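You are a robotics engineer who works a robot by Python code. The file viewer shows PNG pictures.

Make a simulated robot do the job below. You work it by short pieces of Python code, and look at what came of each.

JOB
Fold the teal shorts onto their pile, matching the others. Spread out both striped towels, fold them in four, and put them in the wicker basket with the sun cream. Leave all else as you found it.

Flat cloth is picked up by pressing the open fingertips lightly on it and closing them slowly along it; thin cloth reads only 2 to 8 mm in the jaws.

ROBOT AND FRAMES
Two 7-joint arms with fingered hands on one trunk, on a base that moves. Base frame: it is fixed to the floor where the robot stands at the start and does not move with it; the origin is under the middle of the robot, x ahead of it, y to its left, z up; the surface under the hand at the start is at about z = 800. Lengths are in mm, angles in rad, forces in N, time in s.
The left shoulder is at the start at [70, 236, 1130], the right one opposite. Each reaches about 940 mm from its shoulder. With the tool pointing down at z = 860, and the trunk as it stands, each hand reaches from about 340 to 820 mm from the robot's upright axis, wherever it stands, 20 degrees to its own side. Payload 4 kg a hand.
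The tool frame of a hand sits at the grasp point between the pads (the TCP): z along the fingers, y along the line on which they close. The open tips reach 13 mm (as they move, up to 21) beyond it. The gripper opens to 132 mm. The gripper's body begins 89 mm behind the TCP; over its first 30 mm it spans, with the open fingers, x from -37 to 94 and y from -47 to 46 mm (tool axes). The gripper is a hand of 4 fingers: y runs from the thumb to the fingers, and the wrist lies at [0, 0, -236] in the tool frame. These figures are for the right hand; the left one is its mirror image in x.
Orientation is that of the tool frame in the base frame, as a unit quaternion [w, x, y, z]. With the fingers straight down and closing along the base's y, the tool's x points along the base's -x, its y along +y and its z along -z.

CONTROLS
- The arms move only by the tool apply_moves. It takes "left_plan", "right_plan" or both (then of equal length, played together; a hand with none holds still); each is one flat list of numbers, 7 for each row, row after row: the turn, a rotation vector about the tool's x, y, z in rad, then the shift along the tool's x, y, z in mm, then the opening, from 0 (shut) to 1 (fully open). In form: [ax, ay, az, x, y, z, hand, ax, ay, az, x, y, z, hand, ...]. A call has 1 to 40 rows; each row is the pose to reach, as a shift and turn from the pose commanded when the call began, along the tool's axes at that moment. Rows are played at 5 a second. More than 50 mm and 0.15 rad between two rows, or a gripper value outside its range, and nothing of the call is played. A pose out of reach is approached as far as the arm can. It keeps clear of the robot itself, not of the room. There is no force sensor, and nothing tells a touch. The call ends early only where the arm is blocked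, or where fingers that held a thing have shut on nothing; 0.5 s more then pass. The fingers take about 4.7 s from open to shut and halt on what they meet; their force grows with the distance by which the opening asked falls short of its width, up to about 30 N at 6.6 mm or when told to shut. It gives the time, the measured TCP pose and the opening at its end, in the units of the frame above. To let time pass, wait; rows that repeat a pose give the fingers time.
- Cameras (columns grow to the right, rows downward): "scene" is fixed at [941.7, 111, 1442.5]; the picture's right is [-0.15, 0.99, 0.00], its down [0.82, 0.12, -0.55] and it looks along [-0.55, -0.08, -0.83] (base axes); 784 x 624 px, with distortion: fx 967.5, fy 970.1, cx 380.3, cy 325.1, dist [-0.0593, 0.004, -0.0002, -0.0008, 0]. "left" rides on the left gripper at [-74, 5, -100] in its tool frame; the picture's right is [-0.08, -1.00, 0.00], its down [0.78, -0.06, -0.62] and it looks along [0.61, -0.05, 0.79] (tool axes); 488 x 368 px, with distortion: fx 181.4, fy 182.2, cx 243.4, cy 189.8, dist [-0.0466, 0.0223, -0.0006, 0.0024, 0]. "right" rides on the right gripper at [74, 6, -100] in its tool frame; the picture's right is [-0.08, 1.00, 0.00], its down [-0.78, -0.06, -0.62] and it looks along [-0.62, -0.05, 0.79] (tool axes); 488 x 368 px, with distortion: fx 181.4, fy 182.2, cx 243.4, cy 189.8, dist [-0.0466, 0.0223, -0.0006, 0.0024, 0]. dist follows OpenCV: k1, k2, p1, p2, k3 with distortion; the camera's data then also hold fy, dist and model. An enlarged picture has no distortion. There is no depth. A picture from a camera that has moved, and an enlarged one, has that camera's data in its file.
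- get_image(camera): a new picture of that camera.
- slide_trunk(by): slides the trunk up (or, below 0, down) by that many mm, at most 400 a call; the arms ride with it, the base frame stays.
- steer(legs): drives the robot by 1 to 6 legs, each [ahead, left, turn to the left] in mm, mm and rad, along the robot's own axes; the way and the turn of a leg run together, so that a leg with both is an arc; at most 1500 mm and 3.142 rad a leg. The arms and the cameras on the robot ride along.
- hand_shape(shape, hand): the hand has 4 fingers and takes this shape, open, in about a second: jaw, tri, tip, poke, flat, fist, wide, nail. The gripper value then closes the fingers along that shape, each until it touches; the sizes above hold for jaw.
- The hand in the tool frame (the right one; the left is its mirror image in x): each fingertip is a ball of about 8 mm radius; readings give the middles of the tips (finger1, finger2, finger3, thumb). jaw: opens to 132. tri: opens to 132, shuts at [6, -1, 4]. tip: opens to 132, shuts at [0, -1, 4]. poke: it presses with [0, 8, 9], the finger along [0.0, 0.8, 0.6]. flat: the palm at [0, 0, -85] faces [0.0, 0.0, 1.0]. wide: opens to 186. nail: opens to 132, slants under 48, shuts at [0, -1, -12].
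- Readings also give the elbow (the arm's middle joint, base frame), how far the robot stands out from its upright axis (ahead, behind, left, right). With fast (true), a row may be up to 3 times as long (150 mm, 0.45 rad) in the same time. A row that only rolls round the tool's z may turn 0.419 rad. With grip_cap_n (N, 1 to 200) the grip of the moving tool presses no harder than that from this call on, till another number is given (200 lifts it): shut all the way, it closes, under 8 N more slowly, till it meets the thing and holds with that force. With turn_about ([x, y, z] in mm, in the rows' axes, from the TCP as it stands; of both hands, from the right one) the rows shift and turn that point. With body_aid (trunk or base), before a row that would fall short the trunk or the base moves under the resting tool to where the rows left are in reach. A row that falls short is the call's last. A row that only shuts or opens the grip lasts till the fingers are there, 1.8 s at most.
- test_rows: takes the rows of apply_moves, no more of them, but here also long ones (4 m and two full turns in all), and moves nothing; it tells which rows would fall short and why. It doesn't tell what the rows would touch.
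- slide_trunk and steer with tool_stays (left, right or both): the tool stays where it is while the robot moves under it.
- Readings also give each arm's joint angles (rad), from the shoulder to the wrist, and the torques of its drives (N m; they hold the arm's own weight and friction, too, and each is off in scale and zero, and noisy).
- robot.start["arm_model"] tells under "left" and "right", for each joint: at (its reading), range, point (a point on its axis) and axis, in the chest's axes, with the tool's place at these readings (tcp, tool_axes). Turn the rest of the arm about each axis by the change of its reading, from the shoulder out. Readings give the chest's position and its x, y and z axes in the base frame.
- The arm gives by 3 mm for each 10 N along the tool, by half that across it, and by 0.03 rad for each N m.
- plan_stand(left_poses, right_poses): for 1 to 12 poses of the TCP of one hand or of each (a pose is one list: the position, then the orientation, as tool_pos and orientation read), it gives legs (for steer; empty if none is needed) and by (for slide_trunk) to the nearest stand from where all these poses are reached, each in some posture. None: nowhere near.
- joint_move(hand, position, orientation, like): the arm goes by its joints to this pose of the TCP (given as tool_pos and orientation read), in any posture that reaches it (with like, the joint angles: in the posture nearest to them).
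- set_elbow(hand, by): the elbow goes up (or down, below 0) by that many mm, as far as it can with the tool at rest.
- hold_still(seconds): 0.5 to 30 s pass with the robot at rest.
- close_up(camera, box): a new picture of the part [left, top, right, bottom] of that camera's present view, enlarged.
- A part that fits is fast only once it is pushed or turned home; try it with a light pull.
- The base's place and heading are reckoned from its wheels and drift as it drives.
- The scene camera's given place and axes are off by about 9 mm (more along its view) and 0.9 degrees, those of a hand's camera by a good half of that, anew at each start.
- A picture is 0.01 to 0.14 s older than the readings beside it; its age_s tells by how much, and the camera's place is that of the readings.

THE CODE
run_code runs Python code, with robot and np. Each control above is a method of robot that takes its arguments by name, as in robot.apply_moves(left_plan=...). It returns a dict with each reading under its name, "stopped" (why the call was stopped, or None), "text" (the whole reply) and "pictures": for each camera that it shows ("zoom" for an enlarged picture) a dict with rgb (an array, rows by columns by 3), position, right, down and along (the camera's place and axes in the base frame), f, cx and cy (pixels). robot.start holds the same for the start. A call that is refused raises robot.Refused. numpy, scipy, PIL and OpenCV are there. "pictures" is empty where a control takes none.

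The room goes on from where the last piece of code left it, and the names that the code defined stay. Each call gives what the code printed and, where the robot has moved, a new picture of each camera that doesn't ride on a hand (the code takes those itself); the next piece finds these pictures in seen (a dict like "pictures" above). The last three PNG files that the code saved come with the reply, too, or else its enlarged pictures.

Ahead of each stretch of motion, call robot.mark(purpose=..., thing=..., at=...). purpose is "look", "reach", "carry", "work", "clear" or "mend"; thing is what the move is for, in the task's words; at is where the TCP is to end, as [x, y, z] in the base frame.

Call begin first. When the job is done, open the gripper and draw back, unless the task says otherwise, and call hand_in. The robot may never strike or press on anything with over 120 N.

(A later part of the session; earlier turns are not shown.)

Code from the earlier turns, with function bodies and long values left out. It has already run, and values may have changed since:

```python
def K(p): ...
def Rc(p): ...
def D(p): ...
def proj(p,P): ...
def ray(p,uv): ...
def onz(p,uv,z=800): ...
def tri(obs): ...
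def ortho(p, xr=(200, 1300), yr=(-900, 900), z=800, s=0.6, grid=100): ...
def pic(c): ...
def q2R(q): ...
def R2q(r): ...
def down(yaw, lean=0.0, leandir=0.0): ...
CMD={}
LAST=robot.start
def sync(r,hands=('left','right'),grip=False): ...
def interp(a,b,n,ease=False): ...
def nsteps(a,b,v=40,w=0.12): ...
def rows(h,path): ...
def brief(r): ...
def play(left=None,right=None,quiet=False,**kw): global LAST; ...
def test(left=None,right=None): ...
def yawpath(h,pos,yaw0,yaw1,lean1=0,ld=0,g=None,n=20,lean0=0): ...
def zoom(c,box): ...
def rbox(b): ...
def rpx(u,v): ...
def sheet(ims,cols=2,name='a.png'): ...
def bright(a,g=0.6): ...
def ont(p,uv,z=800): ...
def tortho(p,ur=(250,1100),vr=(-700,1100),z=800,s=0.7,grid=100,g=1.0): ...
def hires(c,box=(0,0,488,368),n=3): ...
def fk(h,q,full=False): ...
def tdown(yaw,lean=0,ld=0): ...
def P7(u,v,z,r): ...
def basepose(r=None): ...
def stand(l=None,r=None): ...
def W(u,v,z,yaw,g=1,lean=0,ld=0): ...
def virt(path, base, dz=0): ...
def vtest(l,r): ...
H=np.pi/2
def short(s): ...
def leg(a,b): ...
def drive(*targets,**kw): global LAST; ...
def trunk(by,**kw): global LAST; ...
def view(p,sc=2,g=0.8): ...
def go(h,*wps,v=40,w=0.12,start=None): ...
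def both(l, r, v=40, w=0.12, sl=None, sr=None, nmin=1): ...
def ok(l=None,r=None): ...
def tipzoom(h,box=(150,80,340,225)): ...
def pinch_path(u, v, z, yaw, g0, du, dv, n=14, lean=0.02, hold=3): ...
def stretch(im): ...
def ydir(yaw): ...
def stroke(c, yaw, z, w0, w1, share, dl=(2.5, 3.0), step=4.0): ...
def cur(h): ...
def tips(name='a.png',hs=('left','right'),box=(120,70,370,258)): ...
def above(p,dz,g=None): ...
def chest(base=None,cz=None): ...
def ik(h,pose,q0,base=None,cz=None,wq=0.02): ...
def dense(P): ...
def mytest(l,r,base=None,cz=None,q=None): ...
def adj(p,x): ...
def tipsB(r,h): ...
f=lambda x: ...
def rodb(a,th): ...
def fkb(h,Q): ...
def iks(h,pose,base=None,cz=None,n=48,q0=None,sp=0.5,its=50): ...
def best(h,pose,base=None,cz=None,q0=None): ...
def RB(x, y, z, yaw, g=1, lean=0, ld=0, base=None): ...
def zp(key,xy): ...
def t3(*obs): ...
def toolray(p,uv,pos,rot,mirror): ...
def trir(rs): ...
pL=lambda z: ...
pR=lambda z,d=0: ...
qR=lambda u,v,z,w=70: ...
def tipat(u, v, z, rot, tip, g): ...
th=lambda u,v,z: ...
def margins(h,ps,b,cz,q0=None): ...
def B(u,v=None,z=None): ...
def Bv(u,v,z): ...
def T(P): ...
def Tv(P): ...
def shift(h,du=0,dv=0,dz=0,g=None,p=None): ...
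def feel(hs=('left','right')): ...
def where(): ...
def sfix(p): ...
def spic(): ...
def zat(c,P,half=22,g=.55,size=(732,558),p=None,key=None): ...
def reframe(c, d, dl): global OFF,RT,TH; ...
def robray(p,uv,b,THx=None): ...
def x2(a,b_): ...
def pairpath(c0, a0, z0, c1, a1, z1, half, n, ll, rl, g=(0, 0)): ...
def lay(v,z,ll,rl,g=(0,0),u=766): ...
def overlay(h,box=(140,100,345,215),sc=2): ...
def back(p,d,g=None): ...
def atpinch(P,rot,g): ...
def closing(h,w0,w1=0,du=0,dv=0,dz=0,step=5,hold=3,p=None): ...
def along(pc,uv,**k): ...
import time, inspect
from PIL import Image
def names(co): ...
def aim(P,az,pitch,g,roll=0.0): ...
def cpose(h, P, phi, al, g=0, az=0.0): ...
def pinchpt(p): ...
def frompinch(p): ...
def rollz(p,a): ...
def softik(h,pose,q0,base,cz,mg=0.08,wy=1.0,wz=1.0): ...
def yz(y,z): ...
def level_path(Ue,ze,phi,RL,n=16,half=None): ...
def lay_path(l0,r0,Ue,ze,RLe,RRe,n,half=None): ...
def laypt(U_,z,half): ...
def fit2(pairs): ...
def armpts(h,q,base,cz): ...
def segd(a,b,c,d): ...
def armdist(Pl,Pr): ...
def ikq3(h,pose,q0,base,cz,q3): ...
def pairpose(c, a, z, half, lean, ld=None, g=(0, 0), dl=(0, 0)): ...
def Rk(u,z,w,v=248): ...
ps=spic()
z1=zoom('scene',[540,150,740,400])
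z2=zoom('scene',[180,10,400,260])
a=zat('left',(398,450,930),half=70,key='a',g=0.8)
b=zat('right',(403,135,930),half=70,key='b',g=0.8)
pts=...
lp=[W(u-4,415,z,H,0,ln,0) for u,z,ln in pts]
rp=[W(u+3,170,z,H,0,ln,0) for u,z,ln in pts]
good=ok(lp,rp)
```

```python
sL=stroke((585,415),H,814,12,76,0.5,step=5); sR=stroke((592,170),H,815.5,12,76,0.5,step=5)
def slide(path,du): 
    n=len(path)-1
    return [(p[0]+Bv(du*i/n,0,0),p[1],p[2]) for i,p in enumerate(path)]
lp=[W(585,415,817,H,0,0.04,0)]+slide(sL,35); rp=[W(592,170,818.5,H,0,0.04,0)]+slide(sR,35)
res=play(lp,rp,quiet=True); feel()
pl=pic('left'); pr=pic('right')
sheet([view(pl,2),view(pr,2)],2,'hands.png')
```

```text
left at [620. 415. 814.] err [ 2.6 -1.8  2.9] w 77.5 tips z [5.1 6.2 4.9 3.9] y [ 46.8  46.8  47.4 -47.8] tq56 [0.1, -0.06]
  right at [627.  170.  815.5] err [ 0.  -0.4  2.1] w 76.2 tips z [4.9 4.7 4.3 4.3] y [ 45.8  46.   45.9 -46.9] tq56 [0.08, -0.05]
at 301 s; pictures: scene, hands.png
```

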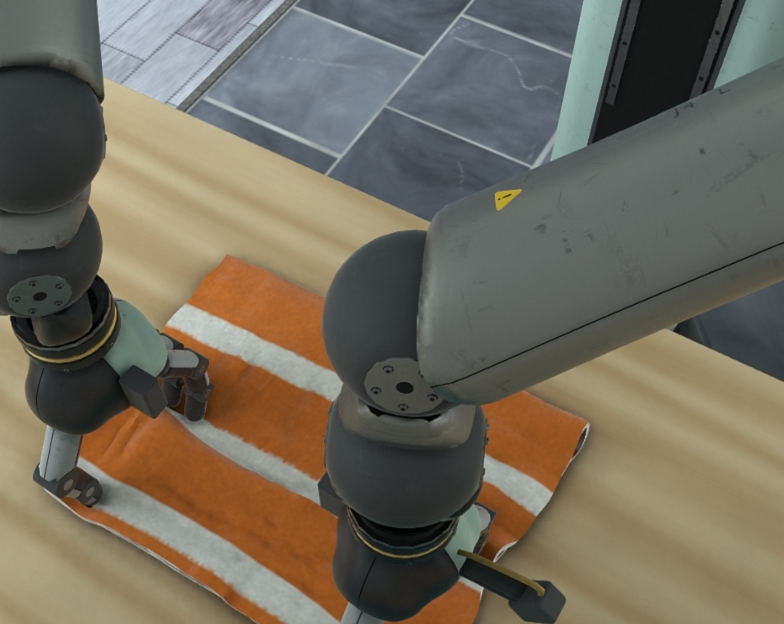

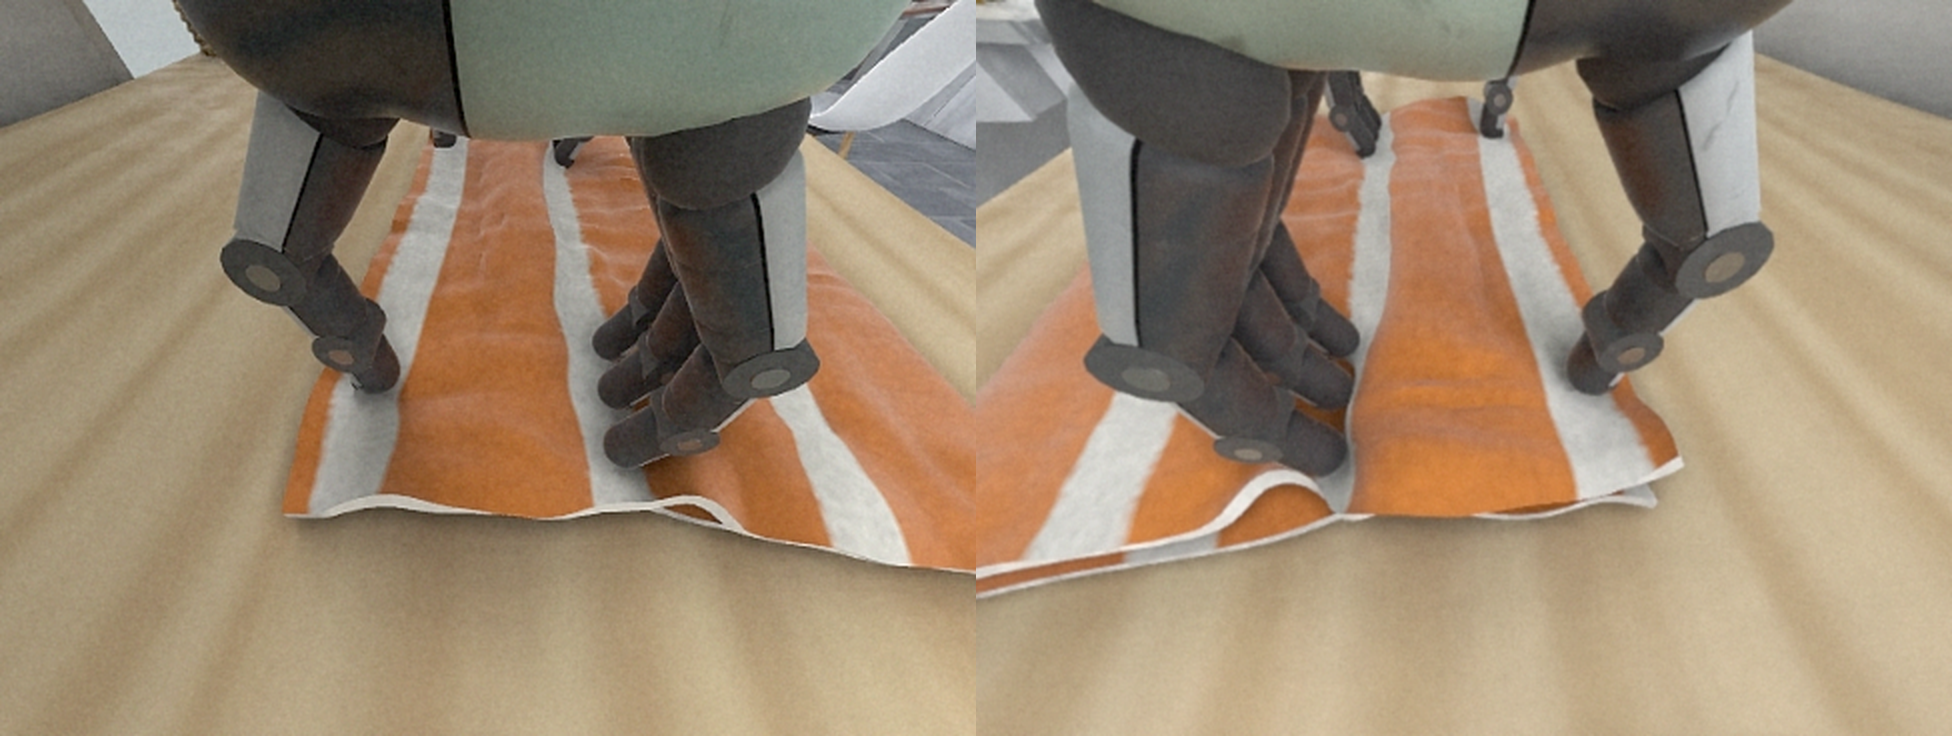

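```python
lp=[shift('left',5),shift('left',10,0,0.5),shift('left',13,0,5),shift('left',14,0,20),shift('left',14,-4,50)]
rp=[shift('right',6),shift('right',12,0,0.5),shift('right',15,0,5),shift('right',15,0,20),shift('right',8,2,50)]
robot.mark(purpose="clear", thing="orange striped towel", at=list(lp[-1][0]))
res=play(lp,rp,quiet=True)
pl=pic('left'); pr=pic('right'); ps=spic()
sheet([tortho([pl],(400,760),(200,500),808,2.2,25),tortho([pr],(400,760),(100,400),808,2.2,25)],2,'o.png')
ql=np.array([1.48,0.038,-1.894,1.091,-1.258,0.054,-1.984]); qr=np.array([1.491,0.23,-1.96,1.901,-1.187,-0.206,1.566])
def bpath(v0,uc=832,half=92,l0=0.3,l1=0.65):
    P=[pairpose((uc,v0),0,1060,half,l0),pairpose((uc,v0),0,965,half,l0),pairpose((uc,v0+60),0,905,half,(l0+l1)/2),pairpose((uc,v0+125),0,848,half,l1),pairpose((uc,v0+175),0,890,half,0.45)]
    return [p[0] for p in P],[p[1] for p in P]
def evalpath(lp,rp,base,cz,ql,qr):
    out=[]; 
    for a,b in zip(lp,rp):
        ql,pa,ea,aa=softik('left',a,ql,base,cz,mg=0.05,wy=5,wz=5); qr,pb,eb,ab=softik('right',b,qr,base,cz,mg=0.05,wy=5,wz=5)
        Pl,_=armpts('left',ql,base,cz); Pr,_=armpts('right',qr,base,cz)
        out.append((max(aa,ab)+max(ea,eb)/100,armdist(Pl,Pr),ql[3],qr[3],min(np.hypot(*(Pl[5][:2]-base[:2])),np.hypot(*(Pr[5][:2]-base[:2])))))
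    o=np.array(out); return np.round([o[:,0].max(),o[:,1].min(),o[:,2].min(),o[:,3].min(),o[:,4].min()],2)
lpb,rpb=bpath(-520)
for b_ in [(260,-250,-0.3),(260,-200,-0.5),(260,-120,-0.5),(260,-120,-0.7),(260,-50,-0.7),(260,-50,-0.9),(260,-200,-0.75),(200,-200,-0.5)]:
    print(b_,evalpath(lpb,rpb,np.array(b_),1290,ql,qr))
```

```text
(260, -250, -0.3) [1.7000e-01 9.4130e+01 5.2000e-01 1.2700e+00 4.5902e+02]
(260, -200, -0.5) [2.6000e-01 1.2205e+02 6.1000e-01 1.2500e+00 4.4755e+02]
(260, -120, -0.5) [9.0000e-02 9.3030e+01 3.1000e-01 1.1500e+00 4.8504e+02]
(260, -120, -0.7) [2.7000e-01 1.1676e+02 5.4000e-01 1.0200e+00 4.5650e+02]
(260, -50, -0.7) [2.7000e-01 9.2140e+01 8.0000e-02 9.7000e-01 4.9922e+02]
(260, -50, -0.9) [1.4000e-01 1.3542e+02 4.9000e-01 5.4000e-01 4.9284e+02]
(260, -200, -0.75) [  0.47 166.65   1.14   1.02 403.07]
(200, -200, -0.5) [3.2000e-01 6.8110e+01 3.2000e-01 9.4000e-01 4.8586e+02]
at 303 s; pictures: scene, o.png
```

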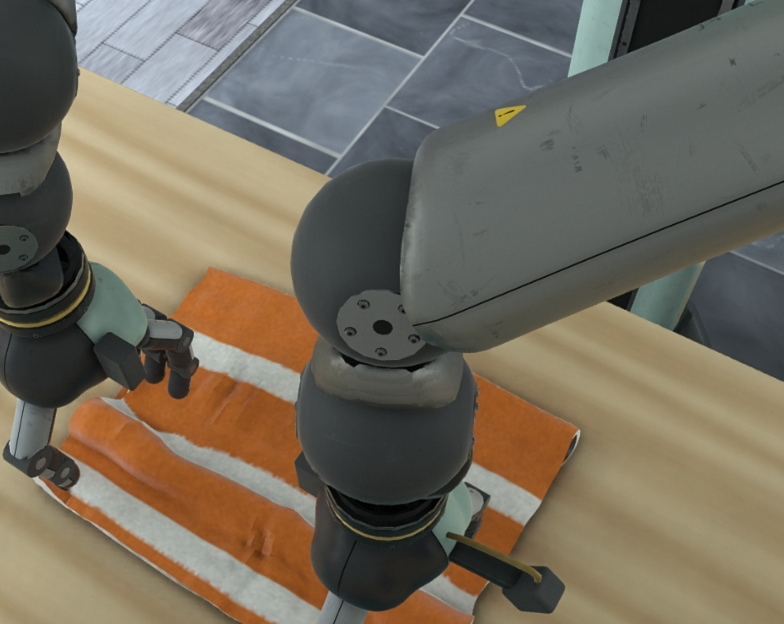

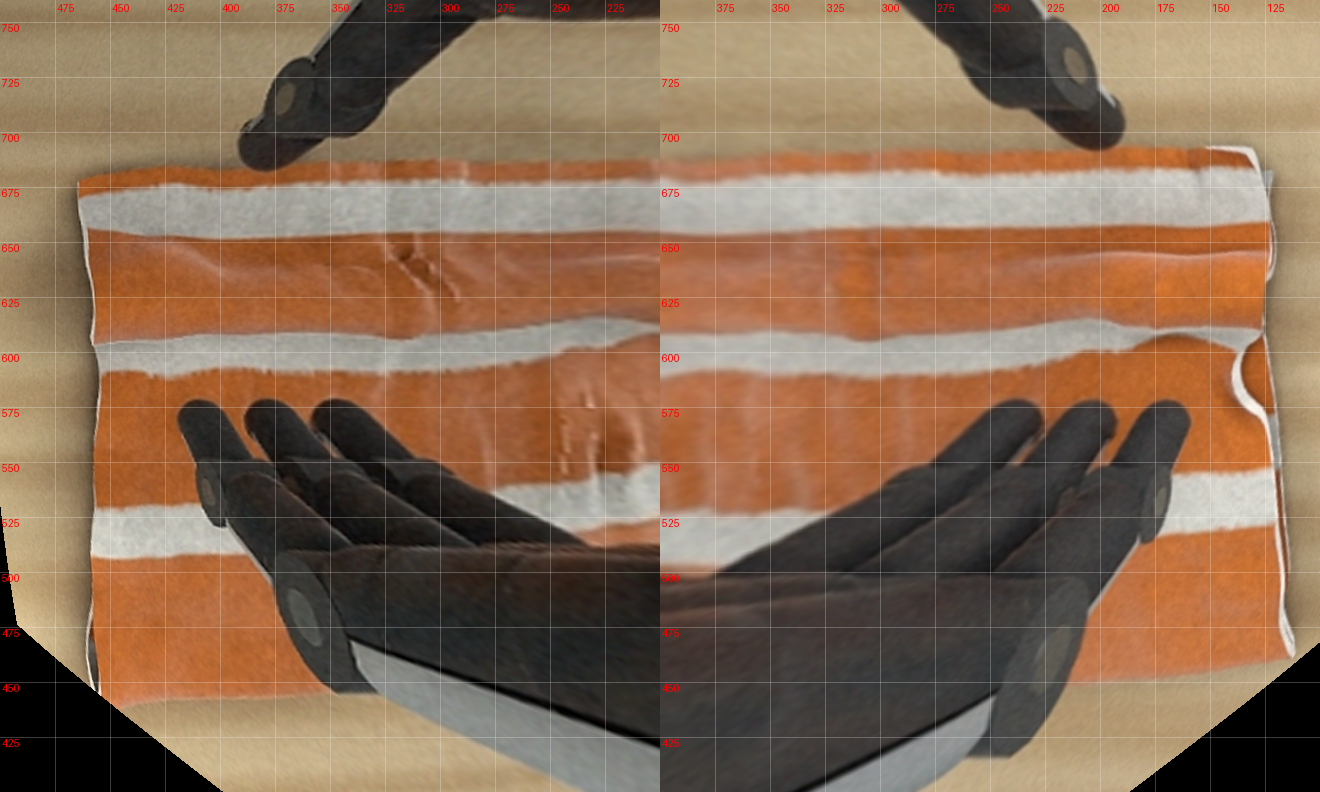

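```python
a=zat('left',(620,455,812),half=80,key='a',g=0.8); b=zat('right',(620,130,812),half=80,key='b',g=0.8)
sheet([a,b],2,'z.png')
```

```text
at 303 s; pictures: z.png
```

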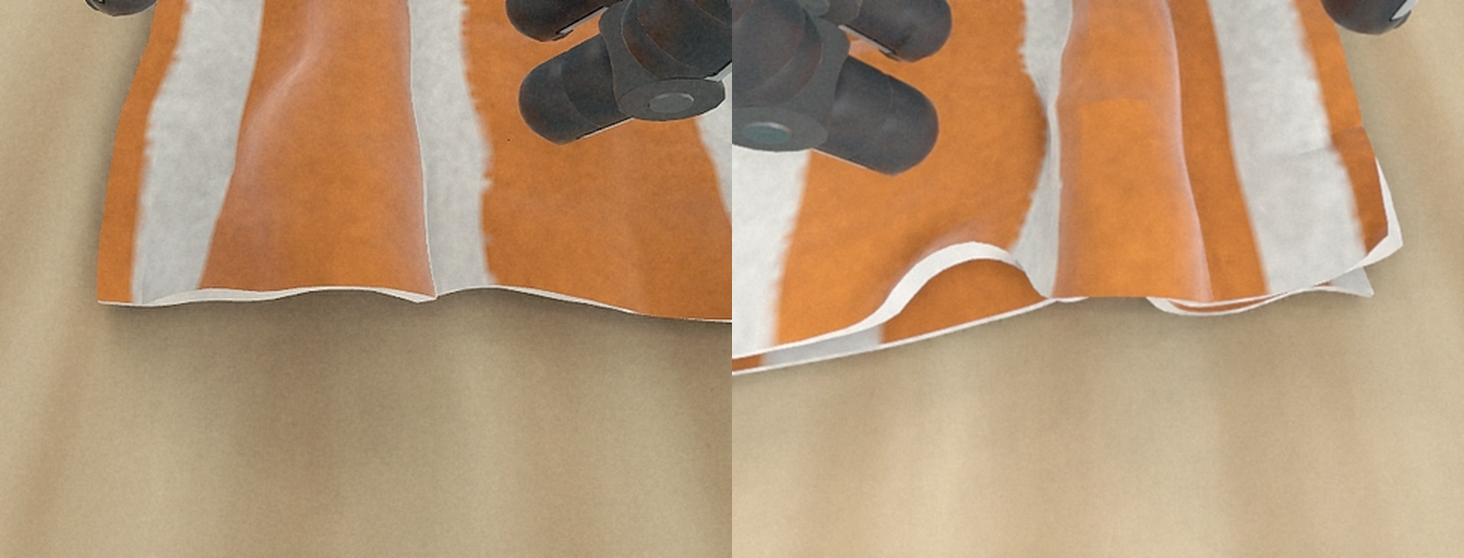

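```python
def Sp(u,v,z,w,d=4.0): return W(u,v,z,H,w/132,min(0.08,d/(w+18)),np.pi)
robot.mark(purpose="work", thing="orange striped towel: smooth it flat", at=list(B(620,400,814)))
lp=[Sp(622,407,850,86),Sp(612,403,836,94),Sp(607,401,824,100),Sp(606,400,817,100),Sp(606,400,813.5,100)]
rp=[Sp(628,177,850,86),Sp(618,182,836,94),Sp(613,185,825,100),Sp(612,186,818,100),Sp(612,186,814.5,100)]
for w in (105,110,115,120,125,130,130):
    lp.append(Sp(606+(w-100)/2,400,813.5,w)); rp.append(Sp(612+(w-100)/2,186,814.5,w))
res=play(lp,rp,quiet=True); feel()
a=zat('left',(620,440,812),half=100,key='a',g=0.8); b=zat('right',(620,150,812),half=100,key='b',g=0.8)
sheet([a,b],2,'z.png')
pl=pic('left'); pr=pic('right')
sheet([tortho([pl],(400,760),(200,500),808,2.2,25),tortho([pr],(400,760),(100,400),808,2.2,25)],2,'o.png')
```

```text
left at [621.  400.  813.5] err [ 1.3 -2.1  3.1] w 130.2 tips z [4.  4.5 3.8 4.2] y [ 79.3  77.   78.  -71.9] tq56 [0.34, -0.14]
  right at [627.  186.  814.5] err [0.4 0.3 2.1] w 130.1 tips z [3.3 3.9 4.2 4.8] y [ 77.4  79.3  78.9 -72.9] tq56 [-0.1, 0.2]
at 307 s; pictures: scene, z.png, o.png
```

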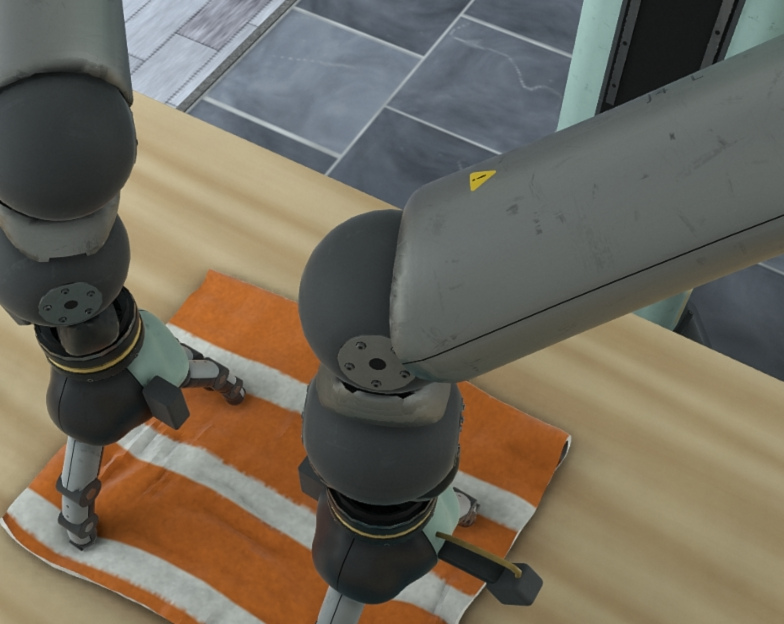

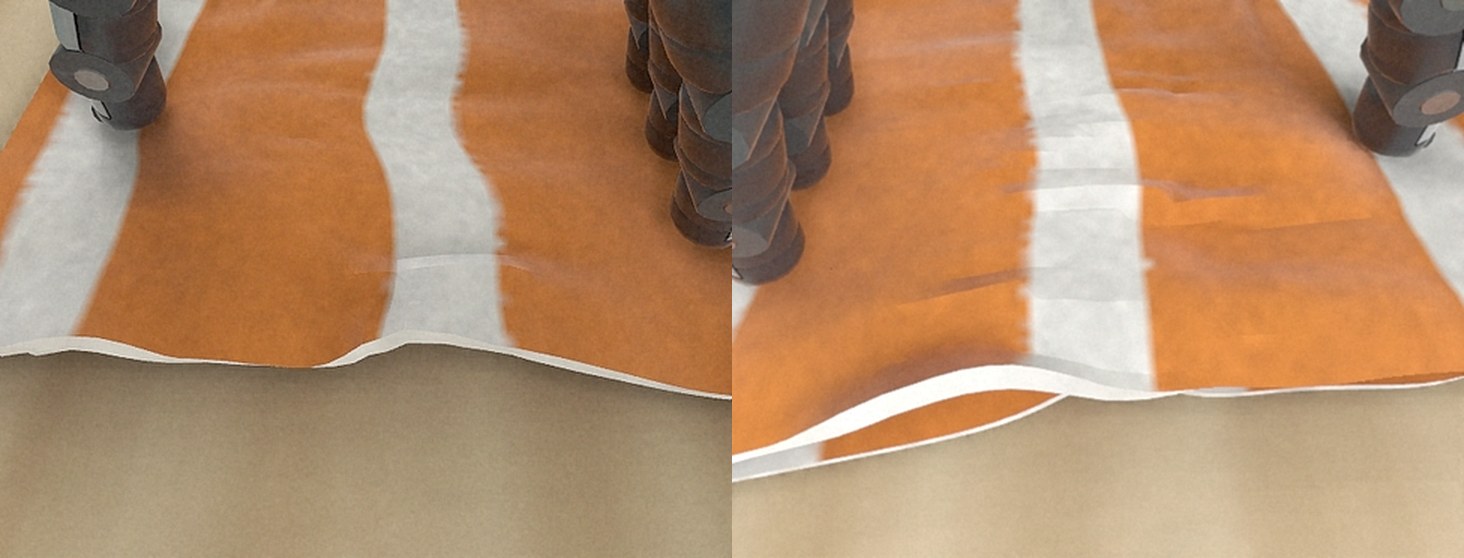

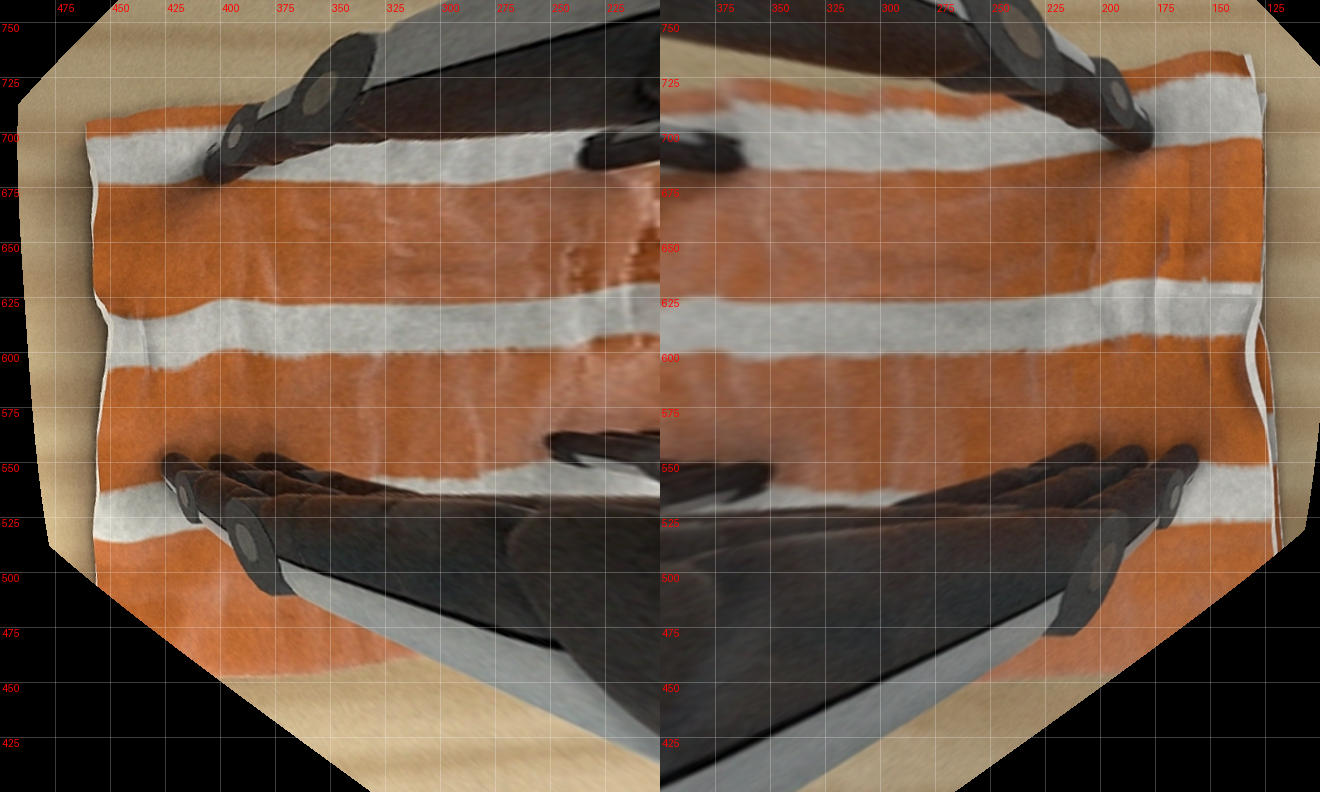

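```python
def evalpath2(lp,rp,base,cz,ql,qr,show=False):
    out=[]
    for a,b in zip(lp,rp):
        ql,pa,ea,aa=softik('left',a,ql,base,cz,mg=0.05,wy=30,wz=30); qr,pb,eb,ab=softik('right',b,qr,base,cz,mg=0.05,wy=30,wz=30)
        Pl,_=armpts('left',ql,base,cz); Pr,_=armpts('right',qr,base,cz)
        out.append((aa+ea/100,ab+eb/100,armdist(Pl,Pr),ql[3],qr[3],min(np.hypot(*(Pl[5][:2]-base[:2])),np.hypot(*(Pr[5][:2]-base[:2])))))
        if show: print('    ',np.round(out[-1],2),np.round(ql,2),np.round(qr,2))
    o=np.array(out); return [round(float(x),2) for x in (o[:,0].max(),o[:,1].max(),o[:,2].min(),o[:,3].min(),o[:,4].min(),o[:,5].min())]
np.set_printoptions(suppress=True,linewidth=200)
lpb,rpb=bpath(-520,l0=0.25,l1=0.55)
t0=time.time()
for cz in (1290,1380):
  for b_ in [(270,-200,-0.6),(270,-130,-0.75),(270,-80,-0.85),(270,-20,-1.0),(290,-100,-0.9),(290,-30,-1.1)]:
    print(cz,b_,evalpath2(lpb,rpb,np.array(b_),cz,ql,qr))
print(time.time()-t0)
print(evalpath2(lpb,rpb,np.array((270,-80,-0.85)),1290,ql,qr,True))
```

```text
1290 (270, -200, -0.6) [0.0, 0.32, 148.75, 0.84, 1.21, 432.83]
1290 (270, -130, -0.75) [0.0, 0.31, 140.82, 0.7, 1.02, 442.07]
1290 (270, -80, -0.85) [0.0, 0.31, 118.83, 0.54, 0.75, 454.42]
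1290 (270, -20, -1.0) [0.0, 0.21, 154.89, 0.47, 0.5, 483.18]
1290 (290, -100, -0.9) [0.0, 0.37, 161.39, 0.96, 0.85, 423.33]
1290 (290, -30, -1.1) [0.0, 0.28, 218.21, 0.88, 0.66, 447.22]
1380 (270, -200, -0.6) [0.0, 0.0, 145.49, 0.73, 0.82, 471.88]
1380 (270, -130, -0.75) [0.0, 0.04, 141.26, 0.58, 0.73, 479.63]
1380 (270, -80, -0.85) [0.0, 0.07, 131.17, 0.4, 0.34, 484.54]
1380 (270, -20, -1.0) [0.0, 0.22, 163.25, 0.32, 0.49, 483.28]
1380 (290, -100, -0.9) [0.0, 0.09, 165.57, 0.87, 0.6, 455.5]
1380 (290, -30, -1.1) [0.0, 0.28, 216.81, 0.8, 0.67, 450.09]
7.588383197784424
     [  0.     0.   118.83   0.54   0.77 604.94] [ 1.76  0.2  -1.91  0.54 -1.33  0.44 -1.89] [ 1.9  -0.35 -2.09  0.77 -1.42  0.43  0.23]
     [  0.     0.   130.8    0.58   0.75 605.36] [ 1.61  0.24 -1.88  0.58 -1.19  0.35 -1.86] [ 1.72 -0.35 -2.11  0.75 -1.33  0.28  0.27]
     [  0.     0.08 186.39   1.16   0.88 539.17] [ 1.49  0.65 -1.76  1.16 -0.93  0.11 -1.74] [ 1.52 -0.35 -1.87  0.88 -1.42 -0.24  0.4 ]
     [  0.     0.26 223.11   1.4    0.99 470.54] [ 1.33  0.91 -1.76  1.4  -0.64  0.05 -1.81] [ 1.26 -0.35 -1.73  0.99 -1.42 -0.73  0.45]
     [  0.     0.31 230.43   1.54   1.19 454.42] [ 1.44  1.02 -1.76  1.54 -0.83  0.04 -1.78] [ 1.43 -0.35 -1.78  1.19 -1.42 -0.47  0.64]
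[0.0, 0.31, 118.83, 0.54, 0.75, 454.42]
at 307 s; pictures: none, as the robot has not moved
```

```python
robot.mark(purpose="reach", thing="orange striped towel: its middle line for the second fold", at=list(B(670,296,815)))
lp=[shift('left',0,0,5),shift('left',0,0,18,g=126/132)]; rp=[shift('right',0,0,5),shift('right',0,0,18,g=126/132)]
n=13
for i in range(1,n+1):
    s=i/n; c=np.array([624,293])+(np.array([518,286])-np.array([624,293]))*s
    w=(126-56*min(1,s*1.1))/132
    a,b=pairpose(c,H*(1-s),840+25*min(1,3*s),107-12*s,0,g=(w,w),dl=(-4*s,10*s)); lp.append(a); rp.append(b)
good=ok(lp,rp); print(good,np.round(mytest(lp,rp)[0],1))
if good:
    res=play(lp,rp,quiet=True); where()
    print([l for l in LAST['text'].split('\n') if 'reach' in l or 'short' in l])
    bp=basepose(); drive((bp[0]+62,bp[1],bp[2])); where()
    pl=pic('left'); pr=pic('right')
    sheet([tortho([pl],(420,760),(90,500),808,2.2,25),tortho([pr],(420,760),(90,500),808,2.2,25)],2,'o.png')
    sheet([view(pl,2),view(pr,2)],2,'hands.png')
```

```text
True [  0.   0. 140. 394.]
left [609.6 294.5 864.8] w 70.4 z axis [-0.  0. -1.] y axis [-0.  1.  0.]
right [423.2 285.4 865.1] w 70.7 z axis [-0. -0. -1.] y axis [ 0.  1. -0.]
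[]
base [ 85.507 326.31   -0.077] stopped None
left [671.8 295.8 864.6] w 70.6 z axis [-0.  0. -1.] y axis [-0.  1.  0.]
right [485.7 286.2 865.2] w 70.7 z axis [-0. -0. -1.] y axis [ 0.  1. -0.]
at 313 s; pictures: scene, o.png, hands.png
```

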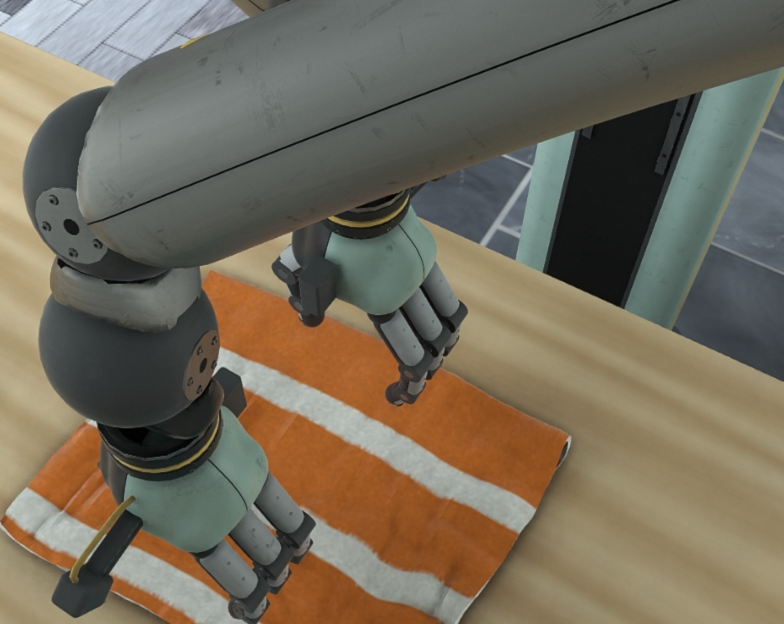

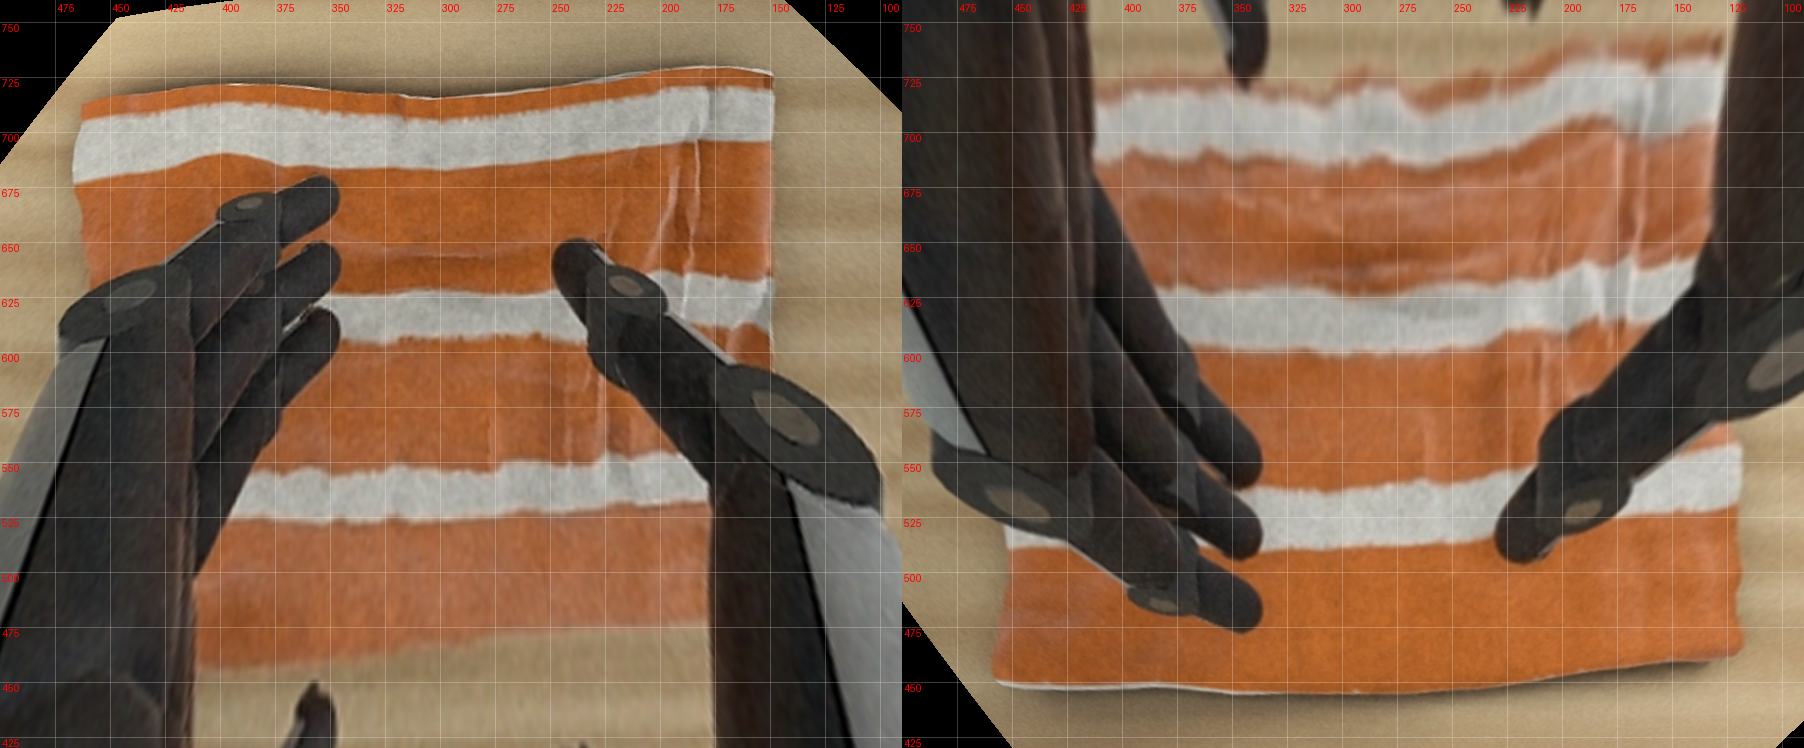

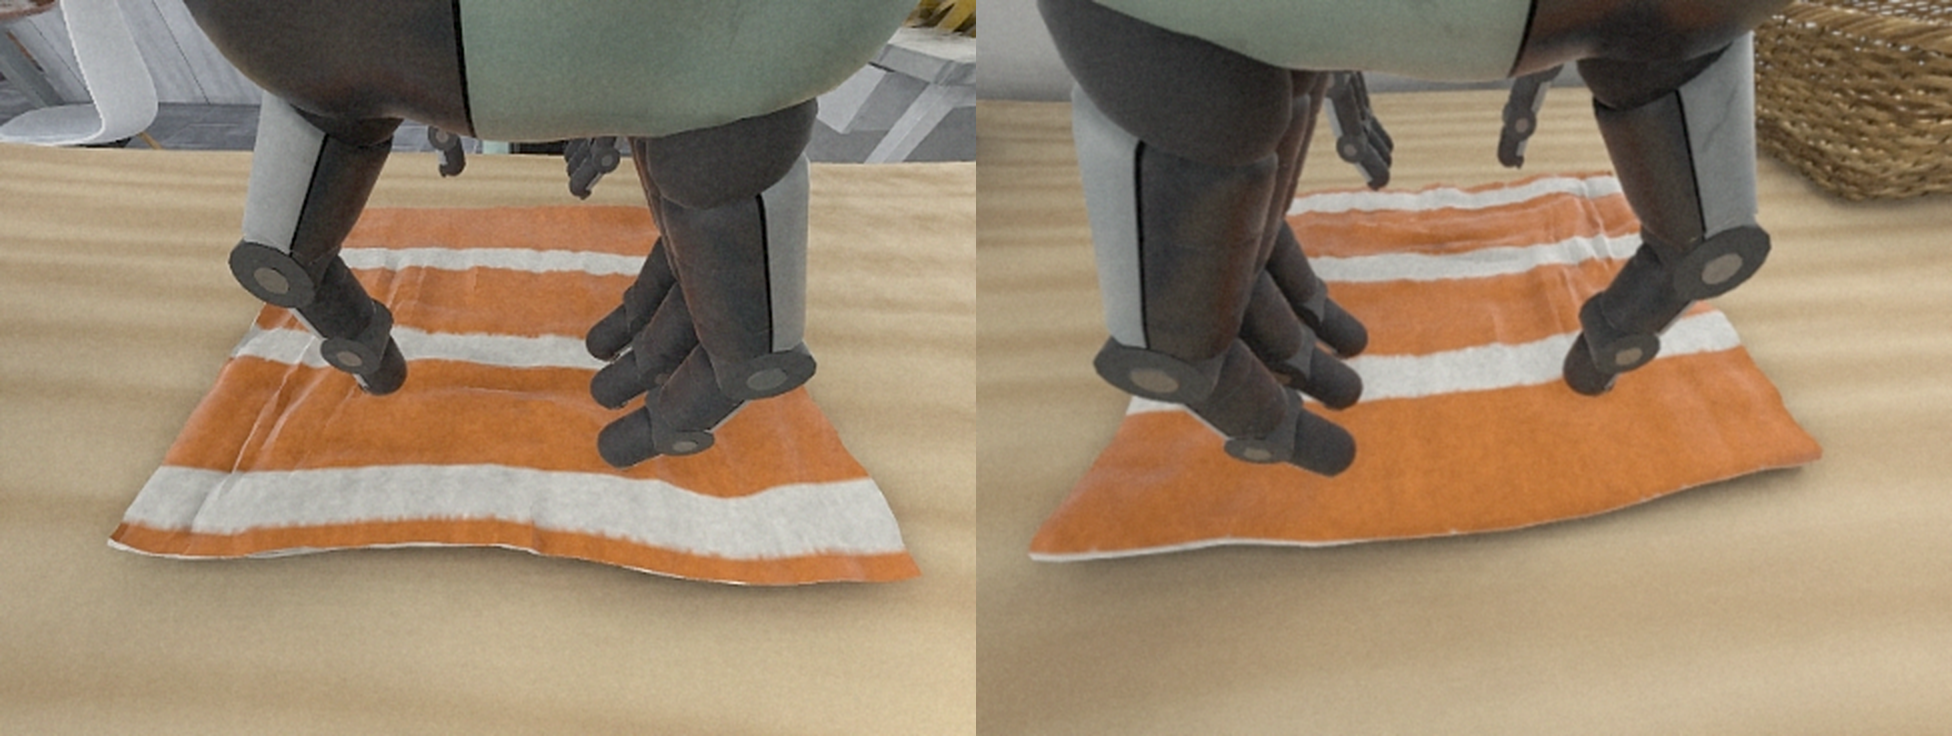

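```python
sL=stroke((678,302.5),0,811.5,70,0,0.5); sR=stroke((485,286.5),0,813,70,0,0.5)
lp=[above(sL[0],32),above(sL[0],15),above(sL[0],6),above(sL[0],2),sL[0]]
rp=[above(sR[0],32),above(sR[0],15),above(sR[0],6),above(sR[0],2),sR[0]]
robot.mark(purpose="work", thing="orange striped towel: pinch up the second fold", at=list(sL[0][0]))
res=play(lp+sL[1:8],rp+sR[1:8],quiet=True); feel()
print([l for l in LAST['text'].split('\n') if 'reach' in l or 'short' in l])
a=zat('left',(678,302,815),half=75,key='a',g=0.8); b=zat('right',(485,286,815),half=75,key='b',g=0.8)
sheet([a,b],2,'z.png')
```

```text
left at [678.  302.5 811.5] err [0.6 0.6 5.6] w 41.5 tips z [5.4 5.1 6.  3. ] y [ 29.4  27.5  28.7 -29.3] tq56 [0.88, -0.17]
  right at [485.  286.5 813. ] err [-0.   1.4  3.8] w 40.8 tips z [5.2 4.9 6.  3.1] y [ 28.9  29.4  28.9 -29.1] tq56 [-0.44, 0.11]
[]
at 315 s; pictures: scene, z.png
```

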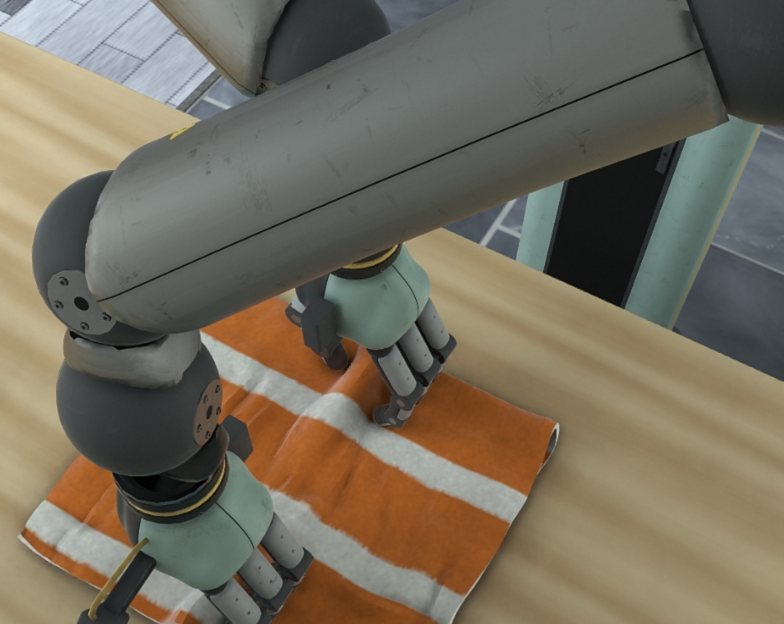

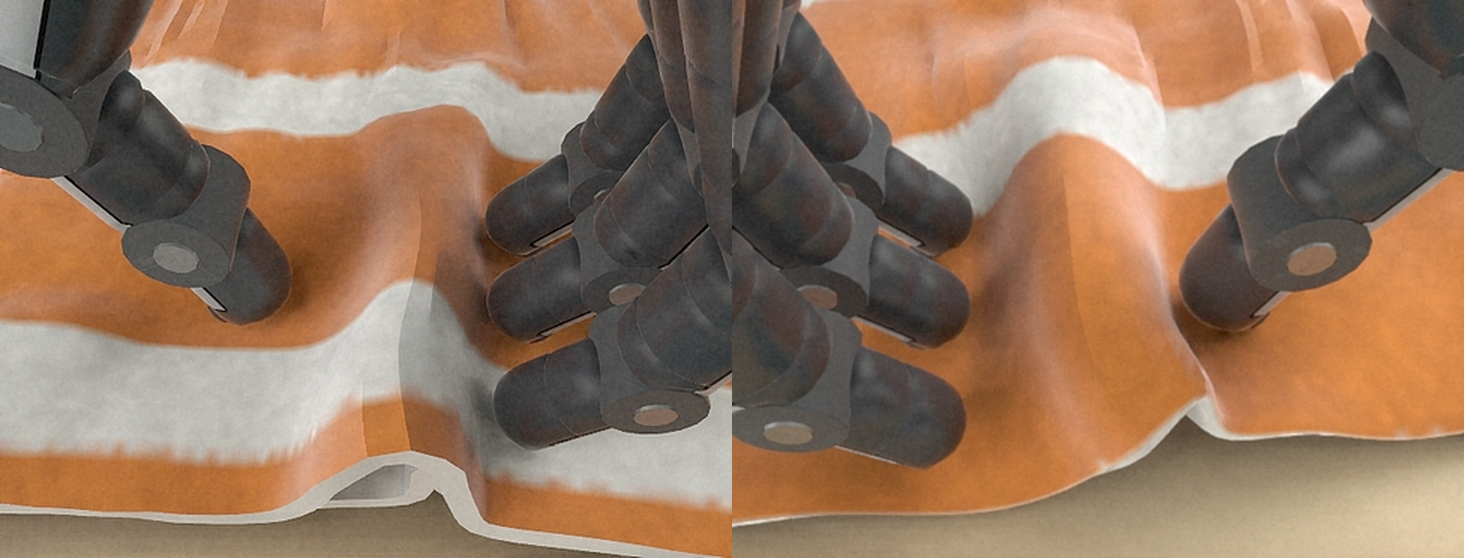

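```python
res=play(sL[8:]+[sL[-1]]*2,sR[8:]+[sR[-1]]*2,quiet=True); feel()
a=zat('left',(678,302,815),half=75,key='a',g=0.8); b=zat('right',(485,286,815),half=75,key='b',g=0.8)
sheet([a,b],2,'z.png')
pl=pic('left'); pr=pic('right')
sheet([tortho([pl],(420,760),(90,500),808,2.2,25),tortho([pr],(420,760),(90,500),808,2.2,25)],2,'o.png')
```

```text
left at [678.  302.5 811.5] err [0.8 0.5 4.5] w 13.3 tips z [3.6 4.9 3.8 0.6] y [ 12.   15.6  12.7 -10.2] tq56 [0.87, 0.18]
  right at [485.  286.5 813. ] err [-0.7  1.   2.9] w 15.6 tips z [3.5 4.5 3.5 1.3] y [ 13.   16.   12.4 -11.7] tq56 [-0.27, 0.05]
at 319 s; pictures: scene, z.png, o.png
```

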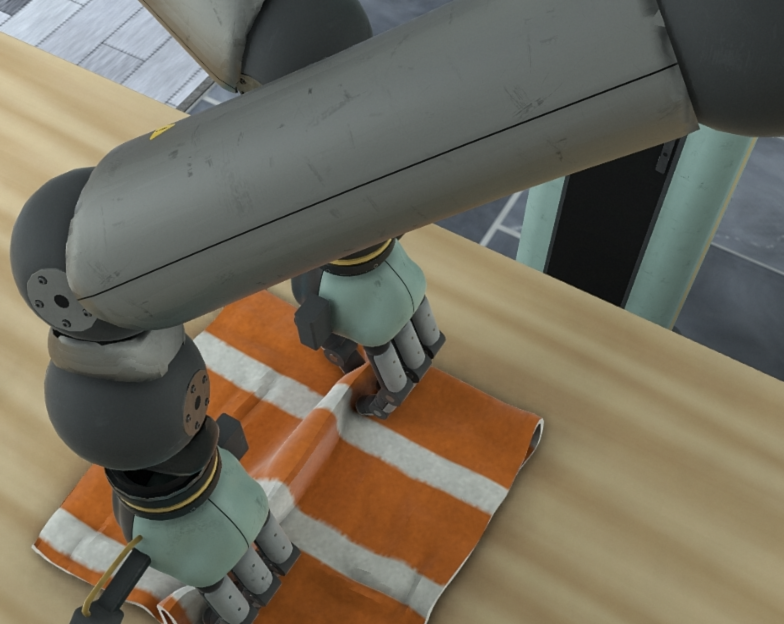

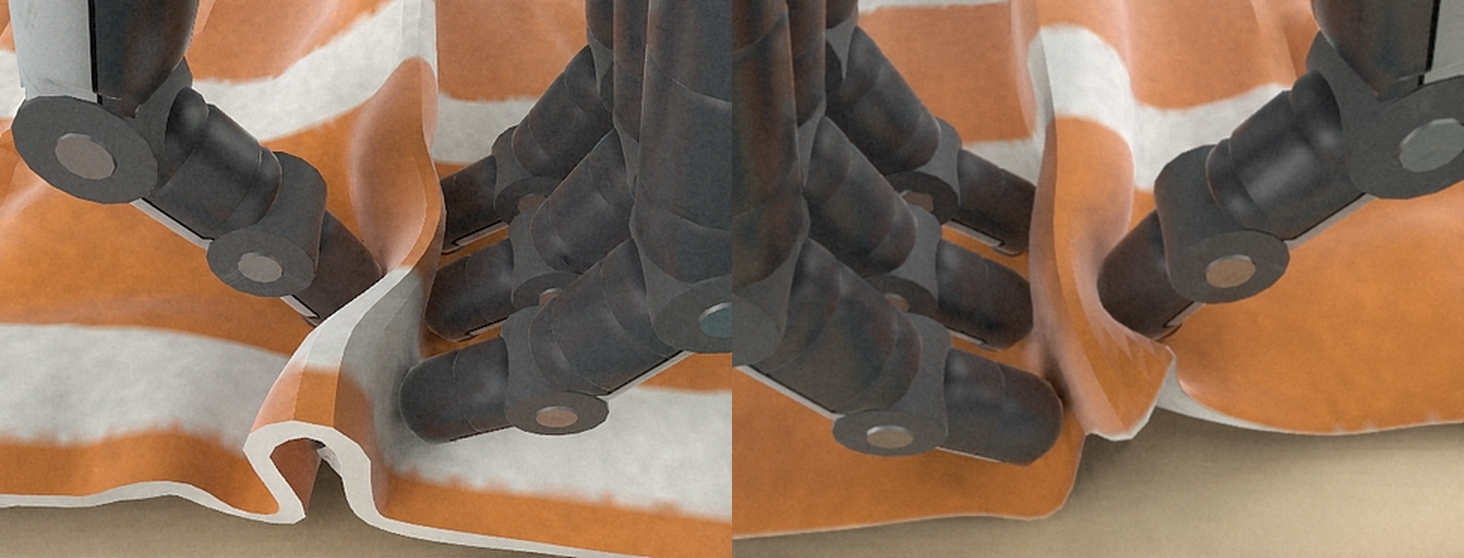

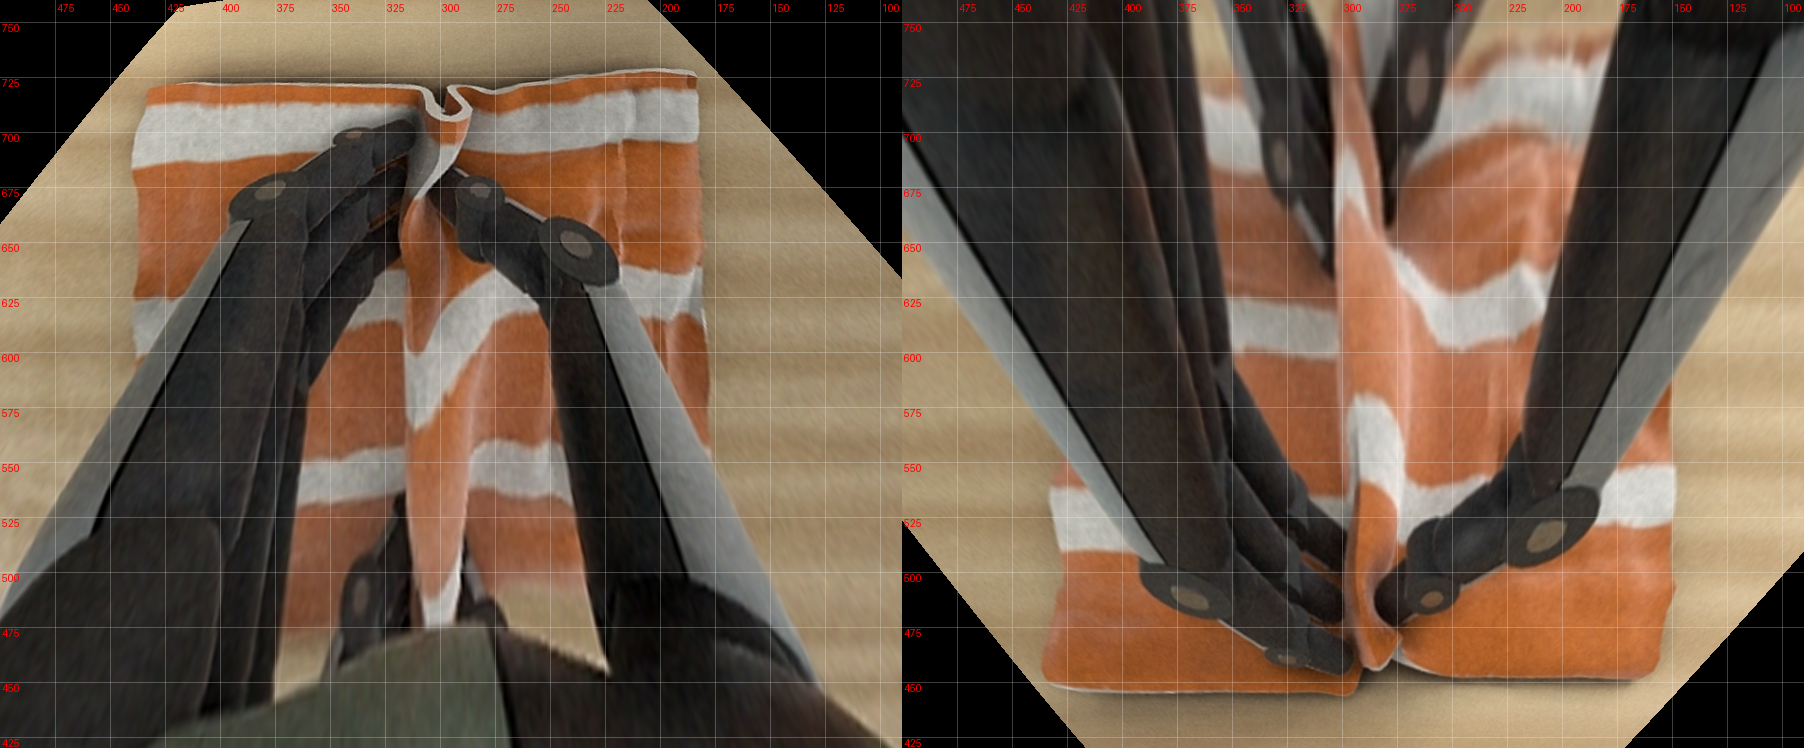

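```python
robot.mark(purpose="work", thing="orange striped towel: fold it in four", at=list(B(678,302,975)))
l0,r0=CMD['left'],CMD['right']
dzs=(6,16,32,54,80,108,135,155,165)
lp=[W(678+1.5*min(1,d/60),302.5,811.5+d,0,0,0.08*(1-d/165),H) for d in dzs]; rp=[W(485-1.5*min(1,d/60),286.5,813+d*163.5/165,0,0,0.08*(1-d/165),H) for d in dzs]
res=play(lp,rp,quiet=True)
print([l for l in LAST['text'].split('\n') if 'reach' in l or 'short' in l])
trunk(90); where()
pl=pic('left'); pr=pic('right')
sheet([view(pl,2),view(pr,2)],2,'hands.png')
```

```text
[]
chest [201.9, 273.0, 1379.0] None
left [ 680.8  302.4 1065.1] w 11.1 z axis [ 0. -0. -1.] y axis [-0.  1. -0.]
right [ 484.1  286.6 1065.4] w 12.4 z axis [-0. -0. -1.] y axis [-0.  1. -0.]
at 323 s; pictures: scene, hands.png
```

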